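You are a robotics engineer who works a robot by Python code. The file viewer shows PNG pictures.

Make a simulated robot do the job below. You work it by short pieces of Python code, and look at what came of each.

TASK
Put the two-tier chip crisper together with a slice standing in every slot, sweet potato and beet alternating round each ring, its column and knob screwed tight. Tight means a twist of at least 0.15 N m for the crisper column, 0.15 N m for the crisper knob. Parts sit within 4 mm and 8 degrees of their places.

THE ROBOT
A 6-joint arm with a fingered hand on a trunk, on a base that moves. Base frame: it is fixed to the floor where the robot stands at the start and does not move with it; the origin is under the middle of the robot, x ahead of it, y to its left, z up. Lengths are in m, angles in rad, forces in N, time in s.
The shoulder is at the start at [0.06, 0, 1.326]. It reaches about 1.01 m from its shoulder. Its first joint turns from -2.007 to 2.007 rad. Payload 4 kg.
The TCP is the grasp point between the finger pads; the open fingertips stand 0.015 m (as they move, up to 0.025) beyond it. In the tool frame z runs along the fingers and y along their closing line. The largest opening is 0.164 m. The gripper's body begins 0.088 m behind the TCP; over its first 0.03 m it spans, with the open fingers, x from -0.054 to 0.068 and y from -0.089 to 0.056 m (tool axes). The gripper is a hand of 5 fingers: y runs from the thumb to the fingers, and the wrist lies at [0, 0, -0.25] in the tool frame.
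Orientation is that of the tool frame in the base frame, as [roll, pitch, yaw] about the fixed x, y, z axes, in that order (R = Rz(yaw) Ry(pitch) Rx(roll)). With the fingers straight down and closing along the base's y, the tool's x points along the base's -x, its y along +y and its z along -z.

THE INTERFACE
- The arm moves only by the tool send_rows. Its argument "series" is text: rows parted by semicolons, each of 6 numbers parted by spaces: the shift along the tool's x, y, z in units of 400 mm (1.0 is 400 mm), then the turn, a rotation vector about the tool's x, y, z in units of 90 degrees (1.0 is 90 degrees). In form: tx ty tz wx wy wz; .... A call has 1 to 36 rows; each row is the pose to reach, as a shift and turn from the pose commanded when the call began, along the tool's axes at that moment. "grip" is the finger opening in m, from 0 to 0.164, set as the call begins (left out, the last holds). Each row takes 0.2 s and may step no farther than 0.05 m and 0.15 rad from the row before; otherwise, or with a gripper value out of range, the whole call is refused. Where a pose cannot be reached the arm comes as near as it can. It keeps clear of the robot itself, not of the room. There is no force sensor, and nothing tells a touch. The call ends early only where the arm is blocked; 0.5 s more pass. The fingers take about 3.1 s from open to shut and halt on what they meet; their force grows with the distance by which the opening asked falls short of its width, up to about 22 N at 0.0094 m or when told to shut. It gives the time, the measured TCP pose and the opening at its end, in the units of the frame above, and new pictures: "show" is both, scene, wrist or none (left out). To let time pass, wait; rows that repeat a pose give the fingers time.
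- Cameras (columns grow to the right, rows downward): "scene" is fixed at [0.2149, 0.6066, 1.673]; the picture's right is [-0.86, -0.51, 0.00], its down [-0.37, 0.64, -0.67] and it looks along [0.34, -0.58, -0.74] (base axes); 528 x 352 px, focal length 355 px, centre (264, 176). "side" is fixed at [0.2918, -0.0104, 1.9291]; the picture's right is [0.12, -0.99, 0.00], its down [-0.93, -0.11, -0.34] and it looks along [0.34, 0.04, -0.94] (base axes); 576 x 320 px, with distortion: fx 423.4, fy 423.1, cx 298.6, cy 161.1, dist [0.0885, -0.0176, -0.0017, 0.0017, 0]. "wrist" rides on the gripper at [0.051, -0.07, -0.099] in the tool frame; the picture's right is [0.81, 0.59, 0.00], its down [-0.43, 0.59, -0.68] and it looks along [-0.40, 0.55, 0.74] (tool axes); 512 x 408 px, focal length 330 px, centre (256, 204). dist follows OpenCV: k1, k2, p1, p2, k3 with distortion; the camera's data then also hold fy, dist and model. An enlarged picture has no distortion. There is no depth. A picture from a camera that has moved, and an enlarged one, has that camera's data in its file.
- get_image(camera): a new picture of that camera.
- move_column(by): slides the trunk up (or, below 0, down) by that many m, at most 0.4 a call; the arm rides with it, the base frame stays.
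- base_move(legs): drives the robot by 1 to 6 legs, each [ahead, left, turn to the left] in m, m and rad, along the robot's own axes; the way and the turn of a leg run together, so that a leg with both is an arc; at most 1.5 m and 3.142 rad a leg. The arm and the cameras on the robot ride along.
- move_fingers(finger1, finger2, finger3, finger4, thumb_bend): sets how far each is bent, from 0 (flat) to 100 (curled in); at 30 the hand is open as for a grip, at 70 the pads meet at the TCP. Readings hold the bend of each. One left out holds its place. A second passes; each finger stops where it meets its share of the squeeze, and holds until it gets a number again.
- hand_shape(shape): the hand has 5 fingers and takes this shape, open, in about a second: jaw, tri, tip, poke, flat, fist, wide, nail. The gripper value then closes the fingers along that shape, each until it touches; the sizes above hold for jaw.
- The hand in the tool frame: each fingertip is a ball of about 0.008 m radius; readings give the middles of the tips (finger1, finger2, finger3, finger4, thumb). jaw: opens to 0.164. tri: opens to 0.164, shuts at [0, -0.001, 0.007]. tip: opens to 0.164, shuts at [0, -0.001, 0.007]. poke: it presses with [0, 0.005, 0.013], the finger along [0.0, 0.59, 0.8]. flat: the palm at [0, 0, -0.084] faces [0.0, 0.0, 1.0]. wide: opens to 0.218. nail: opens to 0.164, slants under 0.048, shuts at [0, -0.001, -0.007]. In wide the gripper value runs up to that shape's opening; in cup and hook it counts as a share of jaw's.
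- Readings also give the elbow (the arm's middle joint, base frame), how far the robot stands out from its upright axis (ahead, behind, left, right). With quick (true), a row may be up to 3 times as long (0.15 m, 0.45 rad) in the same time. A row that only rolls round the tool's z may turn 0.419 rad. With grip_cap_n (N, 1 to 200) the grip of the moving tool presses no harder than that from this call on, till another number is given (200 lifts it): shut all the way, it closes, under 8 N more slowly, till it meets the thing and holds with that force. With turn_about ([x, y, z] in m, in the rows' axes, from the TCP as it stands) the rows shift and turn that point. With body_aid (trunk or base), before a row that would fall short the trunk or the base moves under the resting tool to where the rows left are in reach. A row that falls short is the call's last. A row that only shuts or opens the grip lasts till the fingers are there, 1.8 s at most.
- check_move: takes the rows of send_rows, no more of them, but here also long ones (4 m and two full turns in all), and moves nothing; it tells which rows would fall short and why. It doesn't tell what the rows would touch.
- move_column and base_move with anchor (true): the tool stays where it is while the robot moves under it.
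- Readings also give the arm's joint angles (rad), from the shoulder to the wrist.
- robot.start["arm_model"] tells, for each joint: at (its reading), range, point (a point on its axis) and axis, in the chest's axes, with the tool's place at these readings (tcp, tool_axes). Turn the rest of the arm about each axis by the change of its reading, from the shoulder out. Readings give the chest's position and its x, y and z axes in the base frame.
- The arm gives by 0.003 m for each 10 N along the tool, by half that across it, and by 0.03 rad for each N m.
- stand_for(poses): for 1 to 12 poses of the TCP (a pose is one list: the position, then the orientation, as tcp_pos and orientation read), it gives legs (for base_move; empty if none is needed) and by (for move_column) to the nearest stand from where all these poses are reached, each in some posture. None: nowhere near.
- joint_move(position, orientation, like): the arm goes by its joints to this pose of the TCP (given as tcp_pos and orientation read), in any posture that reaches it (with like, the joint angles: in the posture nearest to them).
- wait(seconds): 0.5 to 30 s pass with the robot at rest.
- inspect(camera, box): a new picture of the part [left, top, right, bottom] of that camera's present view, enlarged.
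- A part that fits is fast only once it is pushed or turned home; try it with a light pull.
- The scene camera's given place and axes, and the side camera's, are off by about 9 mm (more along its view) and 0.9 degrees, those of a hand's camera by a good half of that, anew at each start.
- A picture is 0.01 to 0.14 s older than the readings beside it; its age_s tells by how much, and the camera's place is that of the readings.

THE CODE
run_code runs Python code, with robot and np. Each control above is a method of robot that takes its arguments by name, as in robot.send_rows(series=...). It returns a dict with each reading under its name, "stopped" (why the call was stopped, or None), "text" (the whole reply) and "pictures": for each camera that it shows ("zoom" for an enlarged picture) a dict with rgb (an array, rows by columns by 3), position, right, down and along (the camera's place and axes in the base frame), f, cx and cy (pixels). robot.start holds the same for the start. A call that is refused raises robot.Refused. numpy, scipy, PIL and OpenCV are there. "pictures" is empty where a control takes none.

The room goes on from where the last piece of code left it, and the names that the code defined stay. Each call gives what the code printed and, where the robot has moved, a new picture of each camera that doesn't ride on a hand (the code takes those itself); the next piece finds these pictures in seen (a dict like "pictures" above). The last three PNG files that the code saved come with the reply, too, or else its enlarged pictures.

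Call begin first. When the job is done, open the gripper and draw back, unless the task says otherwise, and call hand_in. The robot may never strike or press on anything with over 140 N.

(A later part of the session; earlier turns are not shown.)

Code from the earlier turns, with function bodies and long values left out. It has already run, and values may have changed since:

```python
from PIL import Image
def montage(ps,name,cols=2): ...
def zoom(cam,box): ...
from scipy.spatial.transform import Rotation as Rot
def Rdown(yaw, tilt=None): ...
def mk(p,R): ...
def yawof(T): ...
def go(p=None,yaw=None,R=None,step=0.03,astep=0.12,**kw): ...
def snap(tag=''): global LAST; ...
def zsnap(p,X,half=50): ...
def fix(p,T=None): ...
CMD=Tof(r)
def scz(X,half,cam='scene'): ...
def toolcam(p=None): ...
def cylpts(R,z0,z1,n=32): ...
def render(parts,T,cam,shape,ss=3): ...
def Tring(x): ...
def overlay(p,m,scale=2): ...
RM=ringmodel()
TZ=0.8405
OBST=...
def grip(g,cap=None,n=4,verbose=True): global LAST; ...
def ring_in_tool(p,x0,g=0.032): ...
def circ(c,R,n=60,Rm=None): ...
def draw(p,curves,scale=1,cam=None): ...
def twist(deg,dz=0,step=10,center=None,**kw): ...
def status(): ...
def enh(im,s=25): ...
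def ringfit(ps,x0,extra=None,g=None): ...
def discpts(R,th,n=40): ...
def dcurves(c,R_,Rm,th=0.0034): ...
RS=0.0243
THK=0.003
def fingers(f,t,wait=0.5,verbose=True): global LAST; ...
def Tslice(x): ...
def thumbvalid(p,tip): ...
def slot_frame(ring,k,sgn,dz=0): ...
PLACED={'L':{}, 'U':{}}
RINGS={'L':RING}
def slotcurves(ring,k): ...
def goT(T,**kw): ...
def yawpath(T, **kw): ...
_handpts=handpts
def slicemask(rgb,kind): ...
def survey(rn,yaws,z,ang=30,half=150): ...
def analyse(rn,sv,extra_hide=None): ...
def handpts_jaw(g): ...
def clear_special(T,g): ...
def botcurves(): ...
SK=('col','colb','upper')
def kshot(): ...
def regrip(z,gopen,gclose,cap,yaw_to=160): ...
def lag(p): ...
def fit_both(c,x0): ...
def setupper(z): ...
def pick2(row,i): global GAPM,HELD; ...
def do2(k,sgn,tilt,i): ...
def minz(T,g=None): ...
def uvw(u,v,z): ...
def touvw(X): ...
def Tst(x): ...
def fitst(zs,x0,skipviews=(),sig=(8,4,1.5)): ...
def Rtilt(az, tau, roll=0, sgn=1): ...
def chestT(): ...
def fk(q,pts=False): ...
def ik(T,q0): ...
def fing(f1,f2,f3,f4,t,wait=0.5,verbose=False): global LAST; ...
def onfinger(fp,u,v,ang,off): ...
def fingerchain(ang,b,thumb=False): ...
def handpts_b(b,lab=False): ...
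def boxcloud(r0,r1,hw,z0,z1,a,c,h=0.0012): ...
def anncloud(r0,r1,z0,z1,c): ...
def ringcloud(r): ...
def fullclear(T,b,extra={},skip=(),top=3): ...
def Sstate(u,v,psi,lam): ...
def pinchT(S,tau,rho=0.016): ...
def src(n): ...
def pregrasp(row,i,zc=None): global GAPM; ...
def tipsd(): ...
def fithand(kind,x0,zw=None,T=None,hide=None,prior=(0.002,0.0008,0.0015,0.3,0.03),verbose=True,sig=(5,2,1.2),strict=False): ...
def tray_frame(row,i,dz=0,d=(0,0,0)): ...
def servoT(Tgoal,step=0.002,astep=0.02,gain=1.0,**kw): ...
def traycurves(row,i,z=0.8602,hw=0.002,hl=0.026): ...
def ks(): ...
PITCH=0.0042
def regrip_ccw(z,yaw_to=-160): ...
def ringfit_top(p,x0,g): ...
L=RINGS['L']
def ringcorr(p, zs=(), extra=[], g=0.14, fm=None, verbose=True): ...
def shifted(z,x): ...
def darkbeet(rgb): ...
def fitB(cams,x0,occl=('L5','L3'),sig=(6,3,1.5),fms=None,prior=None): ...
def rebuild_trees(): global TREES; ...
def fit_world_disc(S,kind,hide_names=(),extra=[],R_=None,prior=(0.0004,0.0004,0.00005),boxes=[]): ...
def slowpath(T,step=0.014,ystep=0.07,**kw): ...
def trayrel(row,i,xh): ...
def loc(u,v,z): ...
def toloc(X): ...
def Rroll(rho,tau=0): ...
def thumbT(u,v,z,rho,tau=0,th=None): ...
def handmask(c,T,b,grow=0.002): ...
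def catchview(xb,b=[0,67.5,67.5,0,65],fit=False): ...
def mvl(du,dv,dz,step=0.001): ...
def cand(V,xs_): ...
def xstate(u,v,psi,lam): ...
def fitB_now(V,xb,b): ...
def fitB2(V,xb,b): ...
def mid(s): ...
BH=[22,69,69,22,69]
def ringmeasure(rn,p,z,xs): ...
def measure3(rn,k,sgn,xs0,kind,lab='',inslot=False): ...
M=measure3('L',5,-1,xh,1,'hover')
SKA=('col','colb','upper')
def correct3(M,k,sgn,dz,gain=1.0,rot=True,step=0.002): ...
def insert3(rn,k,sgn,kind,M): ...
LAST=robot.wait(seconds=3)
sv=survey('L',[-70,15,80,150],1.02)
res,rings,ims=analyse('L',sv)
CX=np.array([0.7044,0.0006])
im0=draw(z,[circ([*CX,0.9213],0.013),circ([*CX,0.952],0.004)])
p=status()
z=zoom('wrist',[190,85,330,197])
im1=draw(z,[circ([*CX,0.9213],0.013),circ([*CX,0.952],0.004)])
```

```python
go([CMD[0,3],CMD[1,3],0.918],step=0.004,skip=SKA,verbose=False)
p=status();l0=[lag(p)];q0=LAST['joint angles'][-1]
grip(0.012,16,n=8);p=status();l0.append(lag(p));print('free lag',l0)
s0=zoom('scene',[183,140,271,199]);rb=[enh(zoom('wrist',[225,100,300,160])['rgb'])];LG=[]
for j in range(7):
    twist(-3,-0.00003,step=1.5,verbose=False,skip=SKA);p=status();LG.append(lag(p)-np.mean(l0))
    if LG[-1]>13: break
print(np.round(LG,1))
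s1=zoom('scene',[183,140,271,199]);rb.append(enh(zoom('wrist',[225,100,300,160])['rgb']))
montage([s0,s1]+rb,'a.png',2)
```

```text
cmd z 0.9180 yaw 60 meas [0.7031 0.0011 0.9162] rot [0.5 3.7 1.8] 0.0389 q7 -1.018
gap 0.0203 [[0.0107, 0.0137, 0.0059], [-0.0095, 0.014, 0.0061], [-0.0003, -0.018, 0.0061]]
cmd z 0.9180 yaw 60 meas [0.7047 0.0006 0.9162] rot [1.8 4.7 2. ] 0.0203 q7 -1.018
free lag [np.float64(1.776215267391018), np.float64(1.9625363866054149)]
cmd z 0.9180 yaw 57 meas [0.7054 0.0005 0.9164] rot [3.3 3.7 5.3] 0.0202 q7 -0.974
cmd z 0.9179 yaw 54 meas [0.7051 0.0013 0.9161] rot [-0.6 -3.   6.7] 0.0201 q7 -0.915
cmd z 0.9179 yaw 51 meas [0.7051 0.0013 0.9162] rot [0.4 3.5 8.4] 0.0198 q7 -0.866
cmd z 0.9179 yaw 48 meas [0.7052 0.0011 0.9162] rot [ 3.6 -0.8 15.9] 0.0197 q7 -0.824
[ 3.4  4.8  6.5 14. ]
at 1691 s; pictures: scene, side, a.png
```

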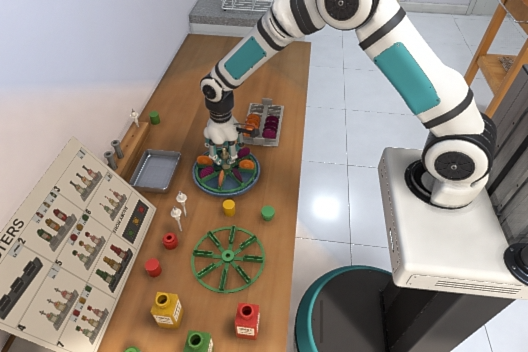

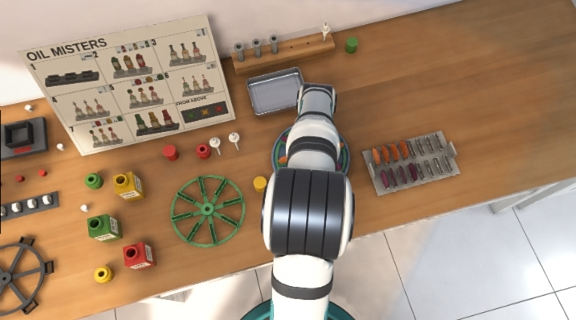

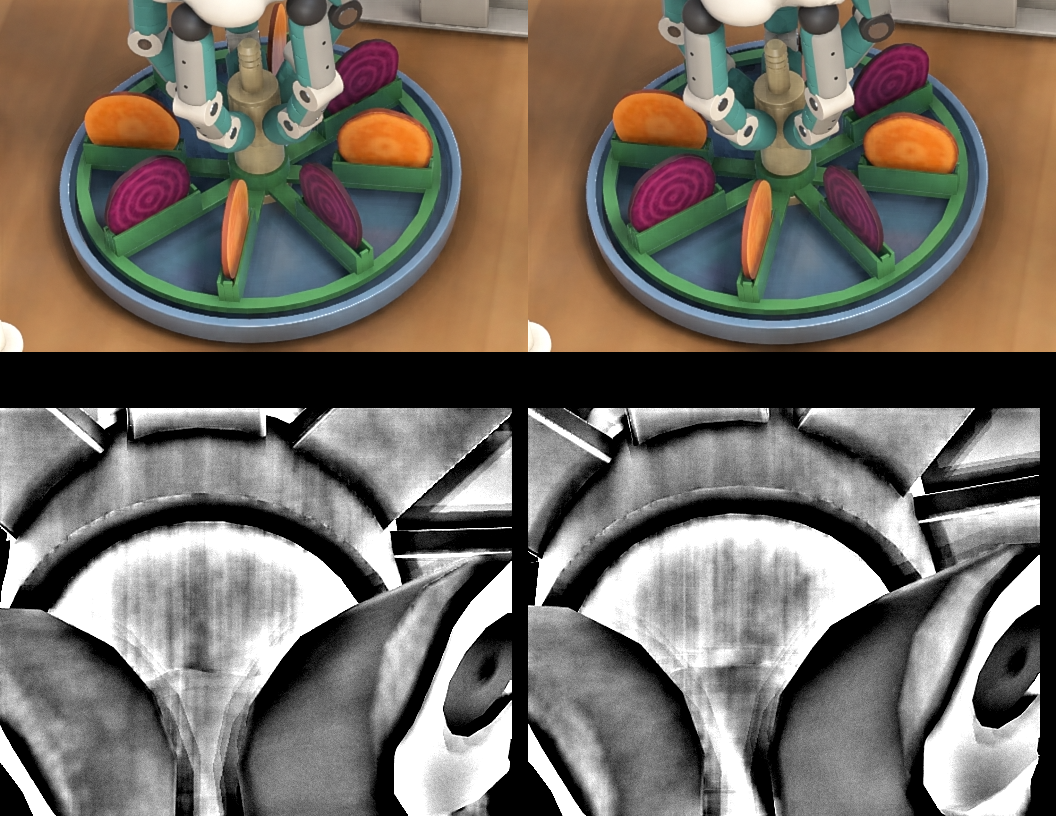

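```python
for j in range(2):
    twist(-1.5,0,step=0.75,verbose=False,skip=SKA);p=status();LG.append(lag(p)-np.mean(l0))
qa=LAST['joint angles'][-1];s1=zoom('scene',[183,140,271,199])
grip(0.040,n=6);p=status();print(np.round(LG,1),'after release',lag(p)-np.mean(l0),'q7 spring-back',LAST['joint angles'][-1]-qa)
go([CMD[0,3],CMD[1,3],0.98],step=0.008,skip=SKA,verbose=False);go([CMD[0,3],CMD[1,3],1.03],step=0.02,skip=SKA,verbose=False)
robot.hand_shape(shape='tri');robot.send_rows(series='0 0 0 0 0 0',grip=0.14,grip_cap_n=200);LAST=robot.wait(seconds=3);GAPM=0.14;handpts=_handpts
L['a']=0.39
sv=survey('L',[80,15,-70,150],1.02)
res,rings,ims=analyse('L',sv);montage([s0,s1],'a.png',2);montage(ims,'b.png',2)
```

```text
cmd z 0.9179 yaw 46 meas [0.7043 0.0015 0.9163] rot [ 2.4  4.9 12.8] 0.0197 q7 -0.792
cmd z 0.9179 yaw 45 meas [ 0.7048 -0.0007  0.9164] rot [ 3.6  3.1 11.4] 0.0197 q7 -0.771
gap 0.0417 [[0.0161, 0.0232, 0.006], [-0.0158, 0.0217, 0.0059], [-0.0006, -0.0289, 0.0074]]
cmd z 0.9179 yaw 45 meas [ 0.7051 -0.0002  0.9171] rot [3.9 1.6 0.6] 0.0417 q7 -0.761
[ 3.4  4.8  6.5 14.  11.   9.6] after release -1.3144825249310315 q7 spring-back 0.010000000000000009
[0.7038 0.0016 0.8591 0.3441]
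[0.7045 0.0012 0.8582 0.3409]
[0.7043 0.0016 0.8593 0.3426]
[0.7054 0.0006 0.8596 0.3402]
L 0 S radial -0.8 across 0.3 up -0.7 lean 2.3
L 1 B radial 1.8 across 0.5 up -0.5 lean -0.2
L 2 S radial -1.6 across -0.0 up -1.4 lean 3.0
L 3 B radial -1.7 across 0.5 up 0.3 lean 1.1
L 4 S radial 1.3 across 0.5 up -1.0 lean -0.7
L 5 B radial 2.1 across 0.6 up -0.1 lean 2.0
L 6 S radial 0.5 across 0.8 up -1.3 lean 0.4
L 7 B radial -2.3 across 0.5 up 0.2 lean 1.1
at 1722 s; pictures: scene, side, a.png, b.png
```

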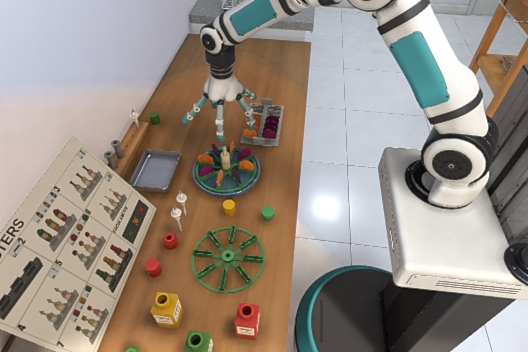

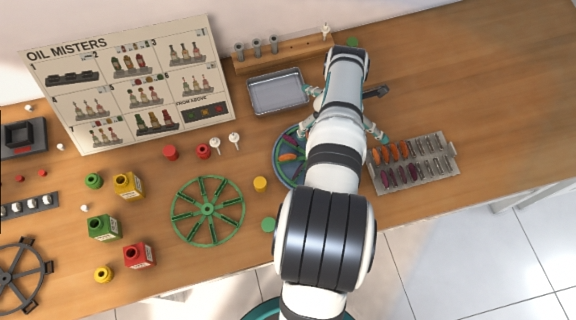

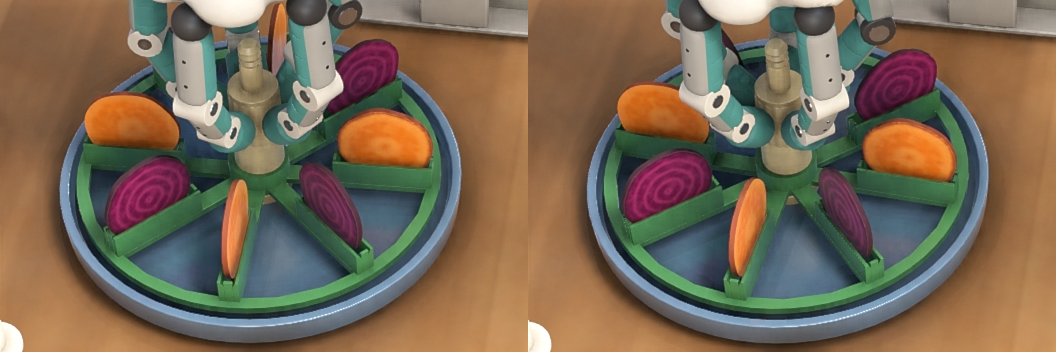

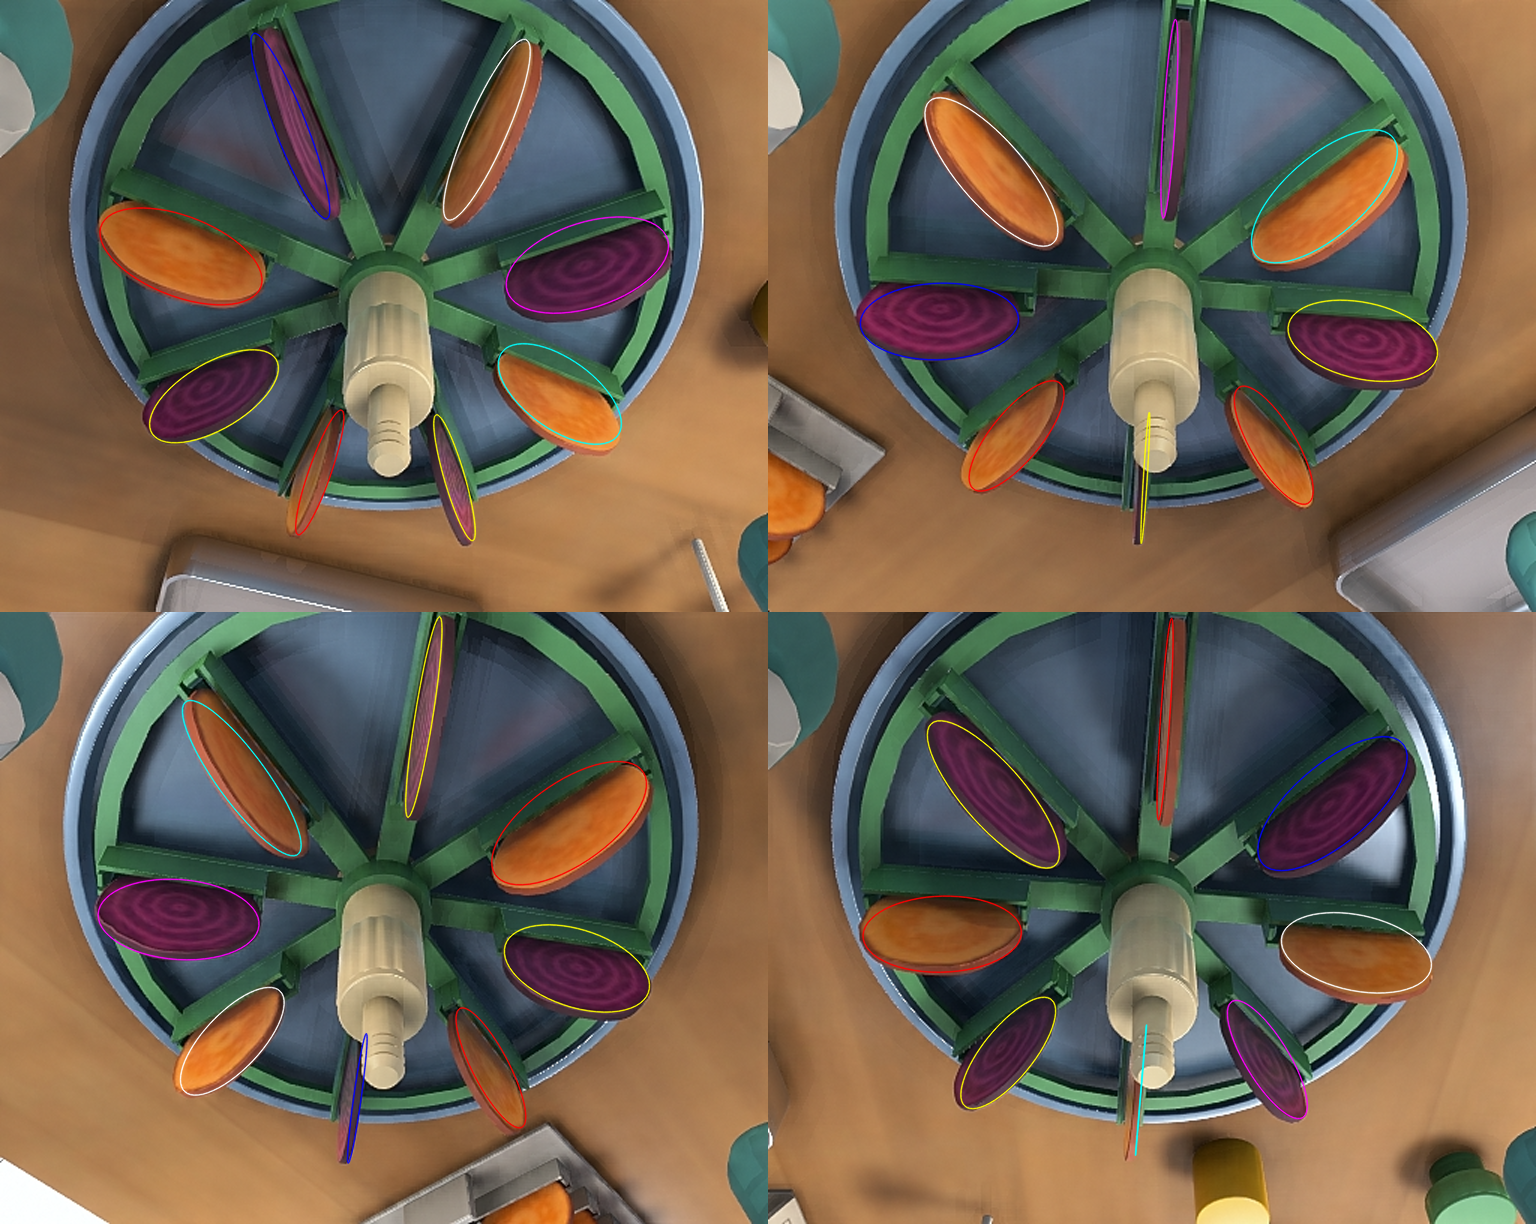

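```python
L['a']=0.34
XR=[ringcorr(p) for p,zz in sv];L['a']=float(np.mean([x[3] for x in XR]));CX=np.mean([x[:2] for x in XR],0);L['c'][:2]=CX;C0=np.r_[CX,0];rebuild_trees();print(L)
OBST['col']=(CX[0],CX[1],0.014,0.952);OBST['colb']=(CX[0],CX[1],0.0135,0.9215)
CENTRE=[cylpts(0.015,0.868,0.920)+np.r_[CX,0],cylpts(0.008,0.93,0.954)+np.r_[CX,0]]
del OBST['ring1']
R1=np.array([0.5269,0.2513,TZ]);A1=0.436;yaw1=A1-np.pi/8
go([CMD[0,3],CMD[1,3],1.03],verbose=False)
yawpath(mk([0.56,0.14,1.03],Rdown(yaw1)),verbose=False)
grip(0.038,n=16);GAPM=0.038
go(R1+[0,0,0.19],verbose=False);go(R1+[0,0,0.08],step=0.02,verbose=False);go(R1+[0,0,0.04],step=0.01)
p=snap();x,e=ringfit([p],[*R1,A1],g=0.038);print(x,e,'ring in tool',np.linalg.inv(p['T'])@np.r_[x[:3],1])
d_=np.r_[x[:2],x[2]+0.0187]-p['T'][:3,3];print(d_);assert np.abs(d_[:2]).max()<0.004
go(CMD[:3,3]+[d_[0],d_[1],-0.004],step=0.003,verbose=False);go(CMD[:3,3]+[0,0,d_[2]+0.004],step=0.004)
p=snap();x,e=ringfit([p],[*R1,A1],g=0.038);print(x,e,'ring in tool',np.linalg.inv(p['T'])@np.r_[x[:3],1],LAST['fingertips'])
montage([p,scz(R1+[0,0,0.02],55)],'a.png',2)
```

```text
ring [0.7039 0.0016 0.8593 0.3322] e 97
ring [0.7045 0.0012 0.8586 0.3301] e 75
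ring [0.7043 0.0014 0.8593 0.3316] e 107
ring [0.7053 0.0007 0.8596 0.3314] e 131
{'c': array([0.7045, 0.0012, 0.8591]), 'a': 0.33132725875514657}
gap 0.0386 [[0.0161, 0.0219, 0.0051], [-0.0159, 0.0226, 0.006], [0.0003, -0.0264, 0.0061]]
at [0.5255 0.2525 0.8806] yaw 2.5 res mm [-1.4  1.2  0.1] mrad [-0.9 -1.6  1.9] gap 0.0386 q [-0.197, 0.635, 0.0, 2.002, -0.002, 0.503, 0.569]
[0.5283 0.2512 0.8406 0.4248] 2655.9892578125 ring in tool [-0.0025  0.0027  0.0394  1.    ]
[ 0.0029 -0.0024 -0.0207]
at [0.5273 0.251  0.8598] yaw 2.5 res mm [-2.5  2.1  0. ] mrad [-0.8 -3.6  1.9] gap 0.0386 q [-0.188, 0.688, 0.0, 1.986, -0.003, 0.464, 0.562]
[0.5289 0.2511 0.8411 0.4315] 1867.97509765625 ring in tool [0.0013 0.001  0.0187 1.    ] [[0.111, -0.0361, -0.0096], [0.0161, 0.0219, 0.0051], [-0.0159, 0.0226, 0.006], [-0.112, -0.0363, -0.0097], [0.0003, -0.0264, 0.0061]]
at 1741 s; pictures: scene, side, a.png
```

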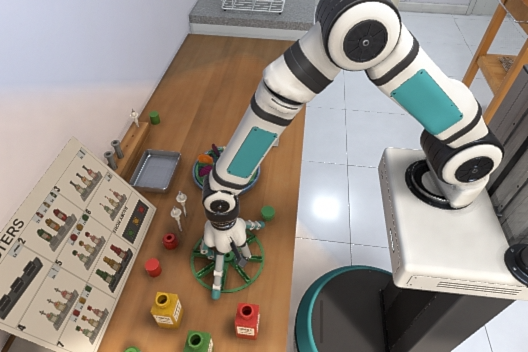

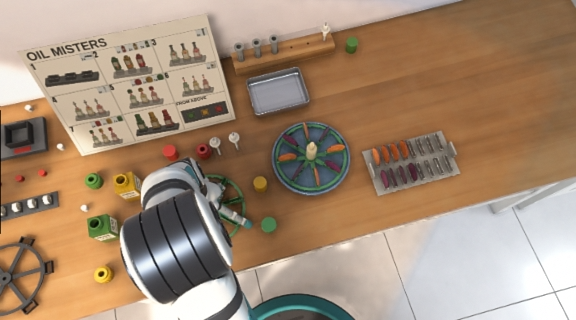

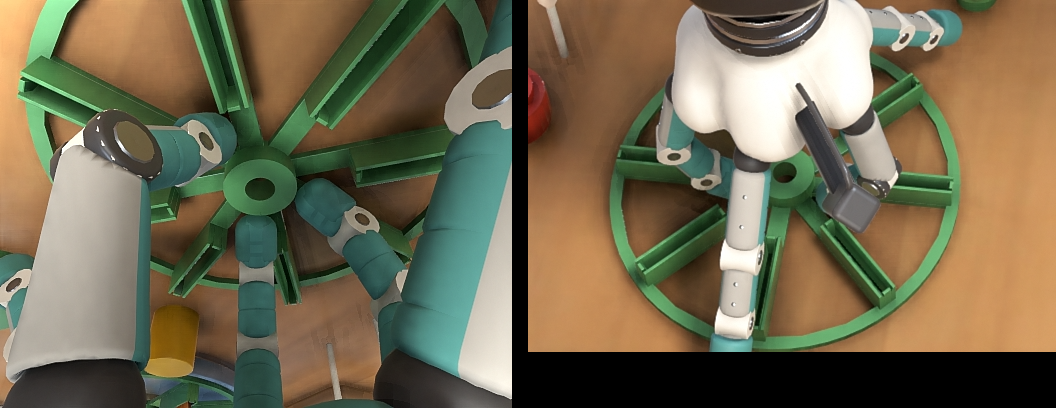

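```python
go(CMD[:3,3]+CMD[:3,:3]@np.array([0.0008,0.0008,0.0012]),verbose=False)
grip(0.02,14,n=6)
go(CMD[:3,3]+[0,0,0.015],step=0.004,verbose=False)
p=snap();xr,e,Tr,im2=ring_in_tool(p,[0,0,0.018,np.pi/8,0,0]);print(xr,e,LAST['finger_gap'])
RT=Tr.copy();Wr=p['T']@RT;aw=np.arctan2(Wr[1,0],Wr[0,0])%(np.pi/4);print('ring angle',aw)
yaw2=yaw1+(L['a']+0.012-aw);print(np.degrees(yaw2))
go([CMD[0,3],CMD[1,3],1.005],step=0.012,verbose=False)
go([0.60,0.10,1.005],yaw2,step=0.015,verbose=False)
Ry=Rdown(yaw2);off=Ry@RT[:3,3]
go([CX[0]-off[0],CX[1]-off[1],1.005],step=0.015,skip=('col',),verbose=False)
go([CX[0]-off[0],CX[1]-off[1],0.960-off[2]],step=0.008,skip=('col',))
p=snap();Wr=p['T']@RT;print('ring world',Wr[:3,3],np.arctan2(Wr[1,0],Wr[0,0])%(np.pi/4))
z1=zoom('wrist',[190,85,330,197]);z1['T']=p['T']
im=draw(z1,[circ([*CX,0.9247],0.013),circ([*CX,0.952],0.005),circ([Wr[0,3],Wr[1,3],0.9247],0.013),circ((Wr@[0,0,0.012,1])[:3],0.0066)],2)
Image.fromarray(im).save('a.png');montage([im2,scz(np.r_[CX,0.94],50)],'b.png',2)
```

```text
gap 0.0281 [[0.0134, 0.0168, 0.0056], [-0.0115, 0.0173, 0.0063], [-0.0002, -0.0212, 0.0065]]
[ 0.0005  0.0005  0.0179  0.4028 -0.0061  0.0122] 2556.26904296875 0.0279
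ring angle 0.4492694127857926
-3.589078430777006
at [0.7028 0.0016 0.9778] yaw -3.6 res mm [-1.2  0.8 -0.1] mrad [0.  0.6 0.8] gap 0.0279 q [0.38, 0.618, 0.0, 1.691, 0.003, 0.833, 0.096]
ring world [0.7036 0.0023 0.9598] 0.3415737158171821
at 1756 s; pictures: scene, side, a.png
```

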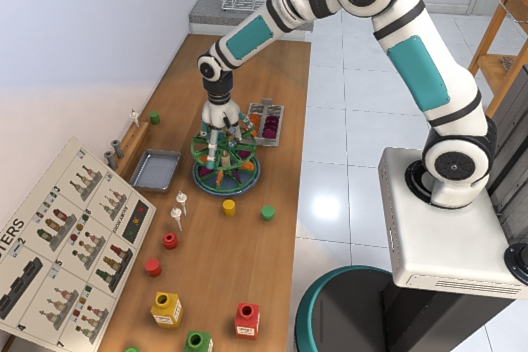

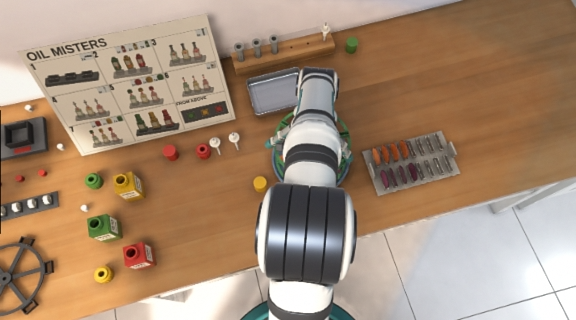

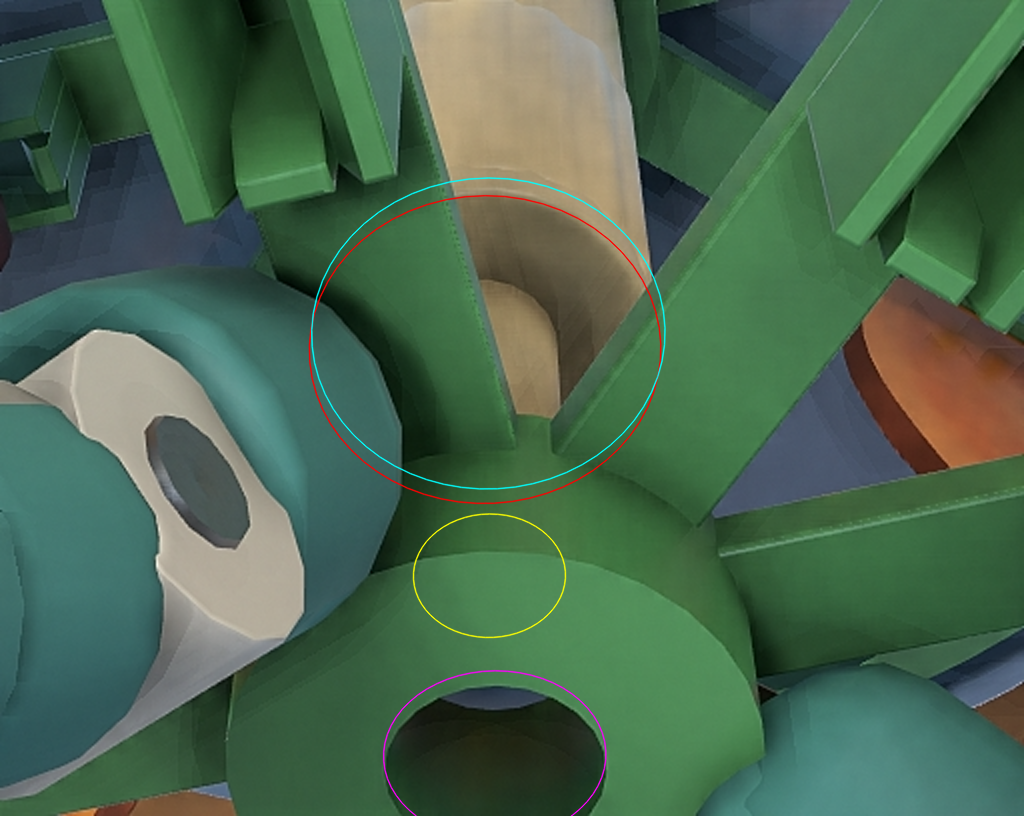

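```python
c=fix(p);fw=c['along']*[1,1,0];fw/=np.linalg.norm(fw)
go(CMD[:3,3]-0.0002*c['right']+0.0011*fw+[0,0,-0.003],skip=('col',),verbose=False)
go(CMD[:3,3]+[0,0,-0.019],step=0.002,skip=('col','colb'))
p=status();z1=zoom('wrist',[190,105,330,217]);xr2,e,Tr2,im2=ring_in_tool(p,xr);print(xr2,e)
montage([p,z1,scz(np.r_[CX,0.94],50)],'a.png',3)
```

```text
at [0.7038 0.0018 0.9546] yaw -3.6 res mm [-0.9  1.9 -1.3] mrad [0.1 1.6 0.8] gap 0.0278 q [0.382, 0.661, 0.0, 1.684, 0.002, 0.796, 0.094]
cmd z 0.9559 yaw -4 meas [0.7045 0.0011 0.9546] rot [-0.3  2.1  1. ] 0.0278 q7 0.094
[ 0.0005  0.0003  0.0181  0.4026 -0.0125  0.0109] 6412.47021484375
at 1760 s; pictures: scene, side, a.png
```

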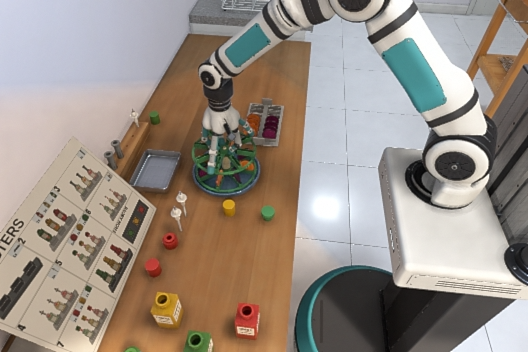

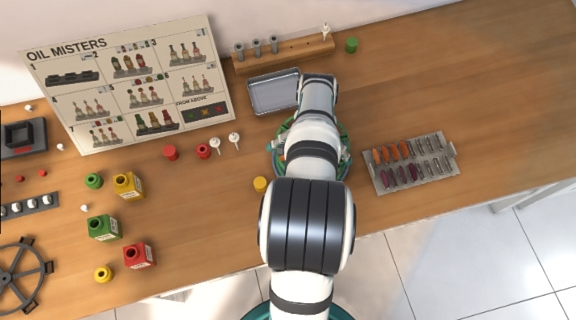

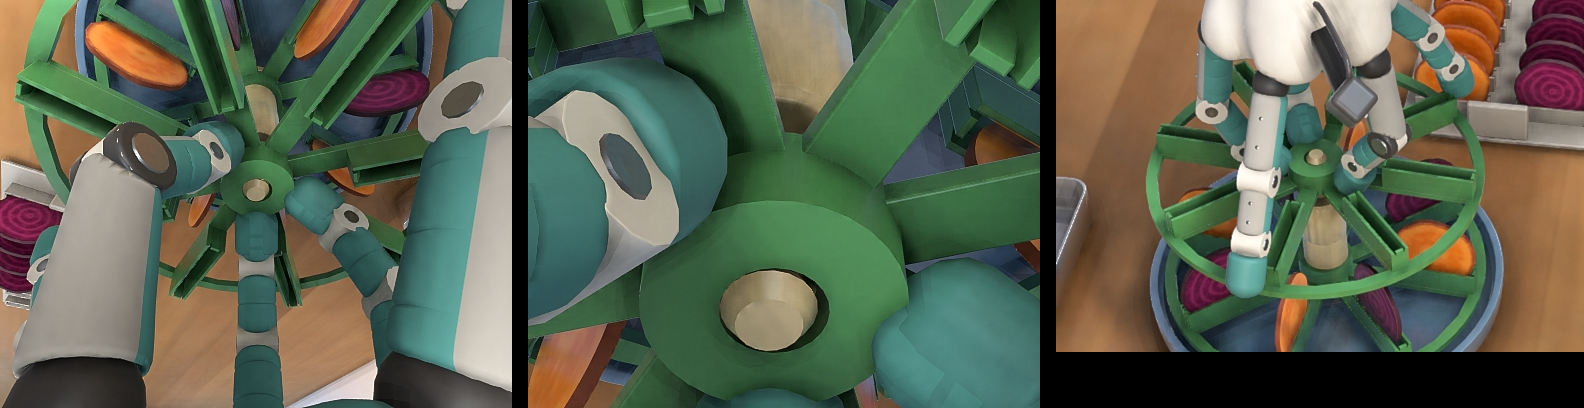

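```python
go(CMD[:3,3]-0.0005*c['right']+[0,0,-0.0124],step=0.002,skip=SKA,margin=0.0,verbose=False)
p0=status()
grip(0.037,n=6)
go(CMD[:3,3]+[0,0,0.03],step=0.005,skip=SKA,verbose=False)
go(CMD[:3,3]+[0,0,0.07],grip=0.14,grip_cap_n=200,verbose=False,skip=('col',));LAST=robot.wait(seconds=2);GAPM=0.14
RINGS['U']=dict(c=np.r_[CX,0.9247],a=0.343);OBST['upper']=(CX[0],CX[1],0.097,0.942)
svU=survey('U',[0,90],1.06);ims=[]
for p,zz in svU:
    c=fix(zz);x=fit_both(c,[*CX,0.9247,0.343,*CX,0.331]);print(x)
    ims.append(overlay(c,np.maximum(render(RM,Tring(x[:4]),c,(408,512)),render(RM,Tring([x[4],x[5],x[2]-0.0656,x[6]]),c,(408,512))),1))
KN=np.array([0.5046,0.0872,0.8715])
yawpath(mk([KN[0],KN[1],1.02],Rdown(np.radians(120))),verbose=False)
robot.hand_shape(shape='jaw');grip(0.050,n=16);GAPM=0.050;handpts=handpts_jaw
go([KN[0],KN[1],0.94],step=0.02,verbose=False);go([KN[0],KN[1],0.905],step=0.008,skip=('knob',),verbose=False)
p=status();z=zoom('wrist',[180,70,340,198]);z['T']=p['T'];print((np.linalg.inv(p['T'])@np.r_[KN,1])[:3]*1e3)
montage(ims+[draw(z,[circ(KN,0.019),circ(KN-[0,0,0.015],0.0193)])],'a.png',3)
```

```text
cmd z 0.9435 yaw -4 meas [0.7034 0.0005 0.9422] rot [0.5 0.6 0.5] 0.0278 q7 0.093
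gap 0.0375 [[0.0149, 0.0211, 0.0071], [-0.0153, 0.0219, 0.0052], [0.0006, -0.0271, 0.0062]]
[0.7047 0.0006 0.925  0.3368 0.7046 0.001  0.3271]
[0.7048 0.0002 0.9252 0.3359 0.7046 0.0006 0.3254]
gap 0.0498 [[0.0184, 0.0268, 0.0067], [-0.0186, 0.0261, 0.0068], [-0.0002, -0.0331, 0.0051]]
cmd z 0.9050 yaw 120 meas [0.5035 0.0886 0.9046] rot [ 3.6  0.5 -1.3] 0.0498 q7 -1.817
[-0.2321 -1.8631 33.1253]
at 1787 s; pictures: scene, side, a.png
```

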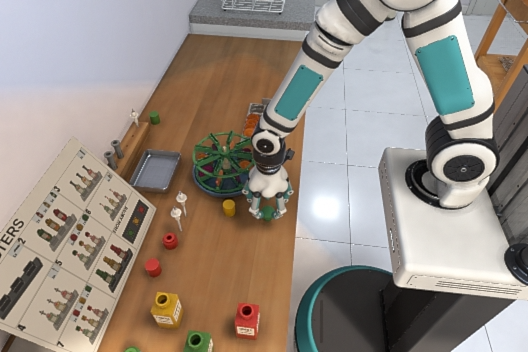

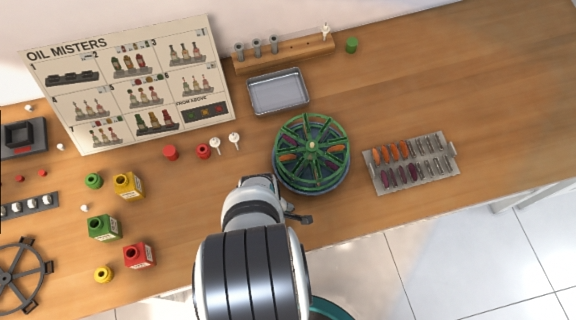

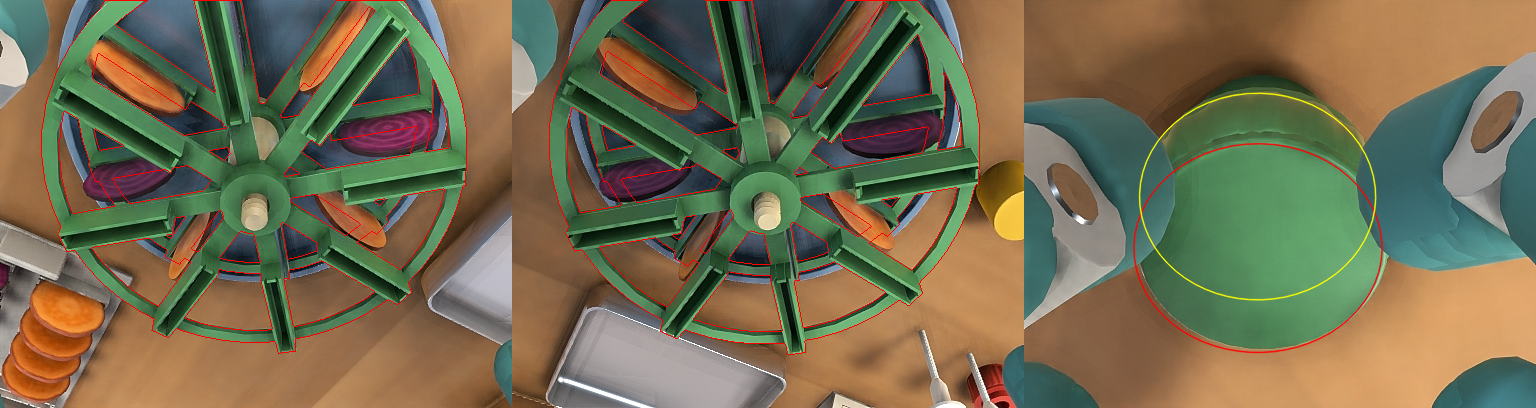

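```python
CX=np.array([0.7046,0.0008]);RINGS['U']=dict(c=np.r_[CX,0.9247],a=0.3364)
d_=CMD[:3,:3]@np.array([0.0001,-0.0019,0])
go([CMD[0,3]+d_[0],CMD[1,3]+d_[1],0.8705],step=0.005,skip=('knob',),verbose=False)
grip(0.024,14,n=8);del OBST['knob']
go(CMD[:3,3]+[0,0,0.03],step=0.005,verbose=False)
pc=snap();zc_=zoom('wrist',[190,85,322,190]);KT=[circ([0,0,-0.001],0.019),circ([0,0,0.014],0.0193),circ([0,0,0.030],0.012)]
go([CMD[0,3],CMD[1,3],1.03],step=0.015,verbose=False);GAPM=0.036
ykk=np.radians(160)
yawpath(mk([CX[0],CX[1],1.03],Rdown(ykk)),verbose=False)
go([CX[0]+0.0008,CX[1],0.992],step=0.008,skip=('col',))
p=snap();z=zoom('wrist',[200,85,312,174]);z['T']=p['T']
kb=(p['T']@[0,0,0.030,1])[:3];print(kb)
im=draw(z,[circ([*CX,0.9375],0.016),circ([*CX,0.9375],0.00575),circ(kb,0.012),circ([kb[0],kb[1],0.9375],0.00575)],1.5)
montage([draw(zc_,KT,1.5,toolcam(zc_)),im],'a.png',2)
```

```text
gap 0.0359 [[0.014, 0.0192, 0.0065], [-0.014, 0.0193, 0.006], [0.0, -0.024, 0.006]]
at [ 0.7038 -0.0008  0.9915] yaw 160.0 res mm [-1.6 -1.6 -0.5] mrad [ 2.4  0.8 -3.1] gap 0.0357 q [0.386, 0.597, 0.0, 1.684, 0.007, 0.86, -2.763]
[0.7043 0.0004 0.9611]
at 1800 s; pictures: scene, side, a.png
```

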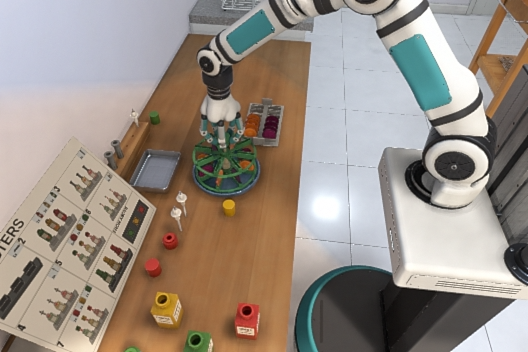

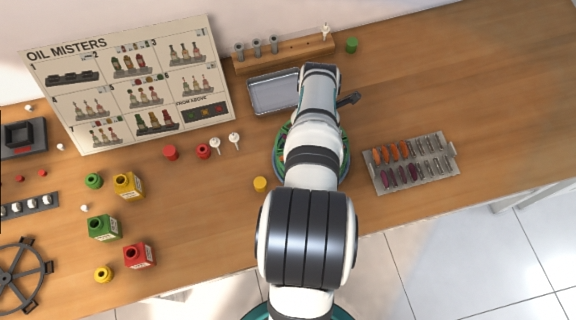

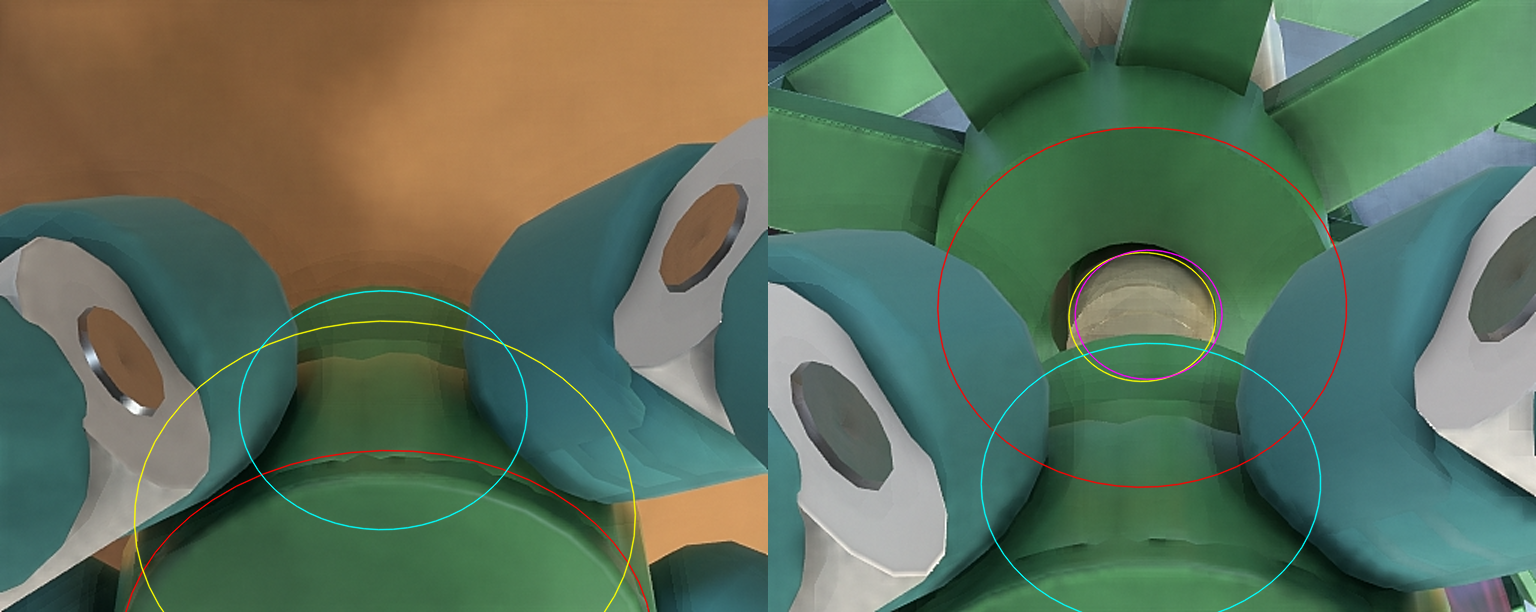

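```python
c=fix(p);fw=c['along']*[1,1,0];fw/=np.linalg.norm(fw)
go(CMD[:3,3]-0.0004*c['right']+0.0003*fw+[0,0,-0.004],skip=SK,verbose=False)
for z_ in [0.982,0.979,0.977]:
    go([CMD[0,3],CMD[1,3],z_],step=0.002,skip=SK,verbose=False);p=status()
ws=[zoom('wrist',[190,85,322,190])]
twist(-144,-0.0016,step=8,verbose=False,skip=SK);p=status()
twist(-178,-0.002,step=8,verbose=False,skip=SK);p=status();ws.append(zoom('wrist',[190,85,322,190]))
go([CMD[0,3],CMD[1,3],p['T'][2,3]+0.0015],step=0.002,skip=SK,verbose=False);p=status()
regrip(0.9745,0.050,0.024,14);p=status()
twist(-22,-0.0012,verbose=False,skip=SK);twist(-300,-0.0035,step=8,verbose=False,skip=SK);p=status();ws.append(zoom('wrist',[190,85,322,190]))
montage(ws+[zoom('scene',[181,125,271,185])],'a.png',2)
```

```text
cmd z 0.9820 yaw 160 meas [0.7033 0.0008 0.9814] rot [ 3.5  0.4 -3.2] 0.0355 q7 -2.761
cmd z 0.9790 yaw 160 meas [0.7031 0.0011 0.9787] rot [ 4.7  1.3 -0.2] 0.0357 q7 -2.761
cmd z 0.9770 yaw 160 meas [0.7035 0.0012 0.9783] rot [ 3.8  0.9 -2.7] 0.0366 q7 -2.758
cmd z 0.9754 yaw 16 meas [0.705  0.0009 0.9764] rot [ 0.1 -2.2  1.6] 0.0366 q7 -0.248
cmd z 0.9734 yaw -162 meas [0.7048 0.0017 0.974 ] rot [ 2.4 -0.4  1.9] 0.0366 q7 2.855
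cmd z 0.9755 yaw -162 meas [0.7049 0.0018 0.9743] rot [2.1 0.6 1.9] 0.0358 q7 2.857
cmd z 0.9745 yaw 160 meas [0.7042 0.0013 0.9727] rot [0.6 1.7 2.6] 0.0372 q7 -2.759
cmd z 0.9698 yaw -162 meas [0.7036 0.0018 0.9682] rot [ 0.8  7.3 -3.1] 0.0377 q7 2.866
at 1837 s; pictures: scene, side, a.png
```

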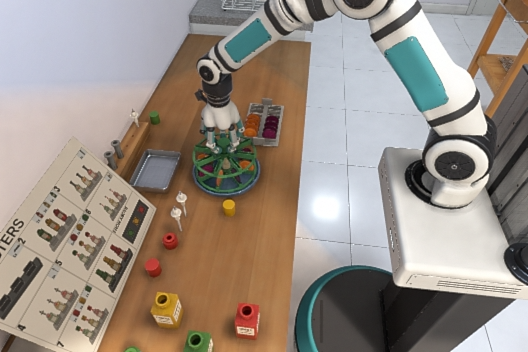

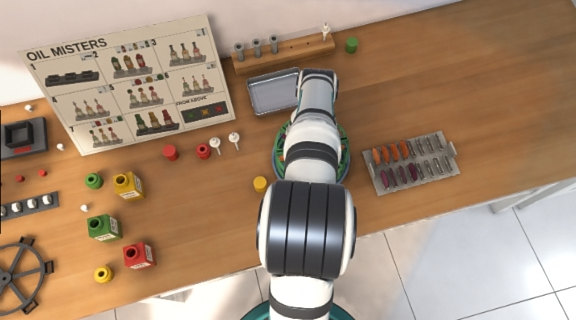

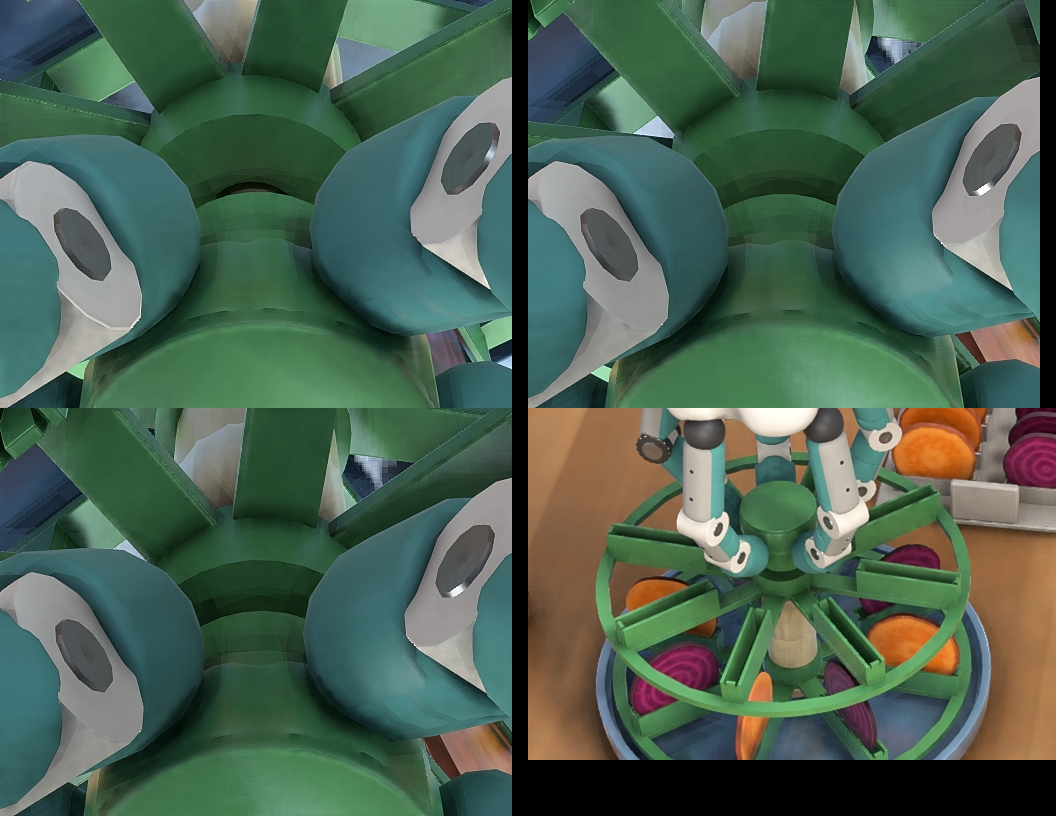

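```python
go(CMD[:3,3]+[0,0,0.001],verbose=False,skip=SK)
regrip(0.9708,0.050,0.024,14);p=status()
twist(-20,-0.0017,verbose=False,skip=SK);twist(-130,-0.0015,step=8,verbose=False,skip=SK);p=status();tight=False
for k in range(7):
    twist(-24,-0.00028,step=6,verbose=False,skip=SK);p=status()
    if lag(p)>7: tight=True;break
ws=[zoom('wrist',[190,85,322,190])]
if not tight:
    regrip(0.9665,0.050,0.024,16);p=status()
    twist(-20,-0.0028,verbose=False,skip=SK);p=status();L_=[lag(p)]
    for k in range(26):
        st=12 if (L_[-1]<5 and k<6) else (8 if L_[-1]<5 else 4)
        twist(-st,-st/360*PITCH,step=3,verbose=False,skip=SK);p=status();L_.append(lag(p))
        if L_[-1]>11 or np.degrees(yawof(CMD))<-150: break
    print(np.round(L_,1))
montage(ws+[zoom('wrist',[190,85,322,190]),zoom('scene',[181,125,271,185])],'a.png',3)
```

```text
cmd z 0.9708 yaw 160 meas [0.7042 0.0034 0.9694] rot [-0.2  3.2 -3.3] 0.0314 q7 -2.752
cmd z 0.9676 yaw 10 meas [ 0.7049 -0.0001  0.967 ] rot [-2.3  0.8 -0.5] 0.0324 q7 -0.136
cmd z 0.9673 yaw -14 meas [ 0.704  -0.0002  0.9661] rot [-3.2  1.8 -5.5] 0.0324 q7 0.288
cmd z 0.9670 yaw -38 meas [0.7031 0.0008 0.9659] rot [-2.8  1.1 -0.5] 0.0324 q7 0.703
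cmd z 0.9668 yaw -62 meas [0.7028 0.0012 0.9655] rot [-0.6  2.2 -3.6] 0.0322 q7 1.122
cmd z 0.9665 yaw -86 meas [0.7023 0.0018 0.9659] rot [ 5.6  0.3 -1.2] 0.0316 q7 1.531
cmd z 0.9662 yaw -110 meas [0.7024 0.0022 0.9665] rot [-1.8  1.7 -3. ] 0.0316 q7 1.962
cmd z 0.9659 yaw -134 meas [0.7038 0.0031 0.9652] rot [ 1.1  2.9 -5.1] 0.0322 q7 2.379
cmd z 0.9656 yaw -158 meas [0.7043 0.0036 0.9653] rot [-1.5  0.2  1.3] 0.0321 q7 2.798
cmd z 0.9665 yaw 160 meas [0.7046 0.0012 0.9645] rot [ 1.8  1.8 -3.2] 0.0363 q7 -2.758
cmd z 0.9637 yaw 140 meas [0.7055 0.001  0.9637] rot [1.6 2.7 3.2] 0.0363 q7 -2.414
cmd z 0.9636 yaw 128 meas [0.7046 0.0018 0.9639] rot [2.1 0.8 3.9] 0.0368 q7 -2.204
cmd z 0.9634 yaw 116 meas [0.705  0.0014 0.9637] rot [1.4 2.2 1.4] 0.0368 q7 -1.991
cmd z 0.9633 yaw 104 meas [0.7046 0.0015 0.9636] rot [0.6 2.7 1.9] 0.0362 q7 -1.784
cmd z 0.9631 yaw 92 meas [0.7049 0.0006 0.9631] rot [ 1.9  1.  -3.7] 0.0362 q7 -1.571
cmd z 0.9630 yaw 80 meas [0.7055 0.0006 0.9628] rot [1.  6.  0.3] 0.0362 q7 -1.363
cmd z 0.9629 yaw 68 meas [0.7051 0.0003 0.9623] rot [ 4.8  3.8 -5.1] 0.0362 q7 -1.154
cmd z 0.9628 yaw 60 meas [0.7048 0.0003 0.9624] rot [1.1 1.3 0.3] 0.0366 q7 -1.016
cmd z 0.9627 yaw 52 meas [0.7045 0.0002 0.962 ] rot [3.5 4.2 1.4] 0.0369 q7 -0.88
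cmd z 0.9626 yaw 44 meas [0.7045 0.0002 0.9625] rot [3.  2.8 1.1] 0.0362 q7 -0.735
cmd z 0.9625 yaw 36 meas [0.7039 0.0008 0.963 ] rot [ 5.3  4.4 -0.2] 0.0362 q7 -0.602
cmd z 0.9624 yaw 28 meas [0.7042 0.0001 0.9633] rot [2.6 2.2 6.4] 0.0365 q7 -0.464
cmd z 0.9623 yaw 24 meas [0.7036 0.0002 0.9628] rot [0.1 2.3 6.9] 0.0363 q7 -0.389
cmd z 0.9623 yaw 20 meas [0.7044 0.0006 0.9627] rot [3.2 3.9 7.4] 0.0362 q7 -0.325
cmd z 0.9623 yaw 16 meas [0.7042 0.0009 0.9631] rot [0.8 1.1 7.2] 0.0362 q7 -0.253
cmd z 0.9622 yaw 12 meas [0.7046 0.0005 0.9627] rot [ 5.7  2.  15. ] 0.0365 q7 -0.197
[ 3.2  3.9  1.4  1.9 -3.7  0.3 -5.1  0.3  1.4  1.1 -0.2  6.4  6.9  7.4  7.2 15. ]
at 1898 s; pictures: scene, side, a.png
```

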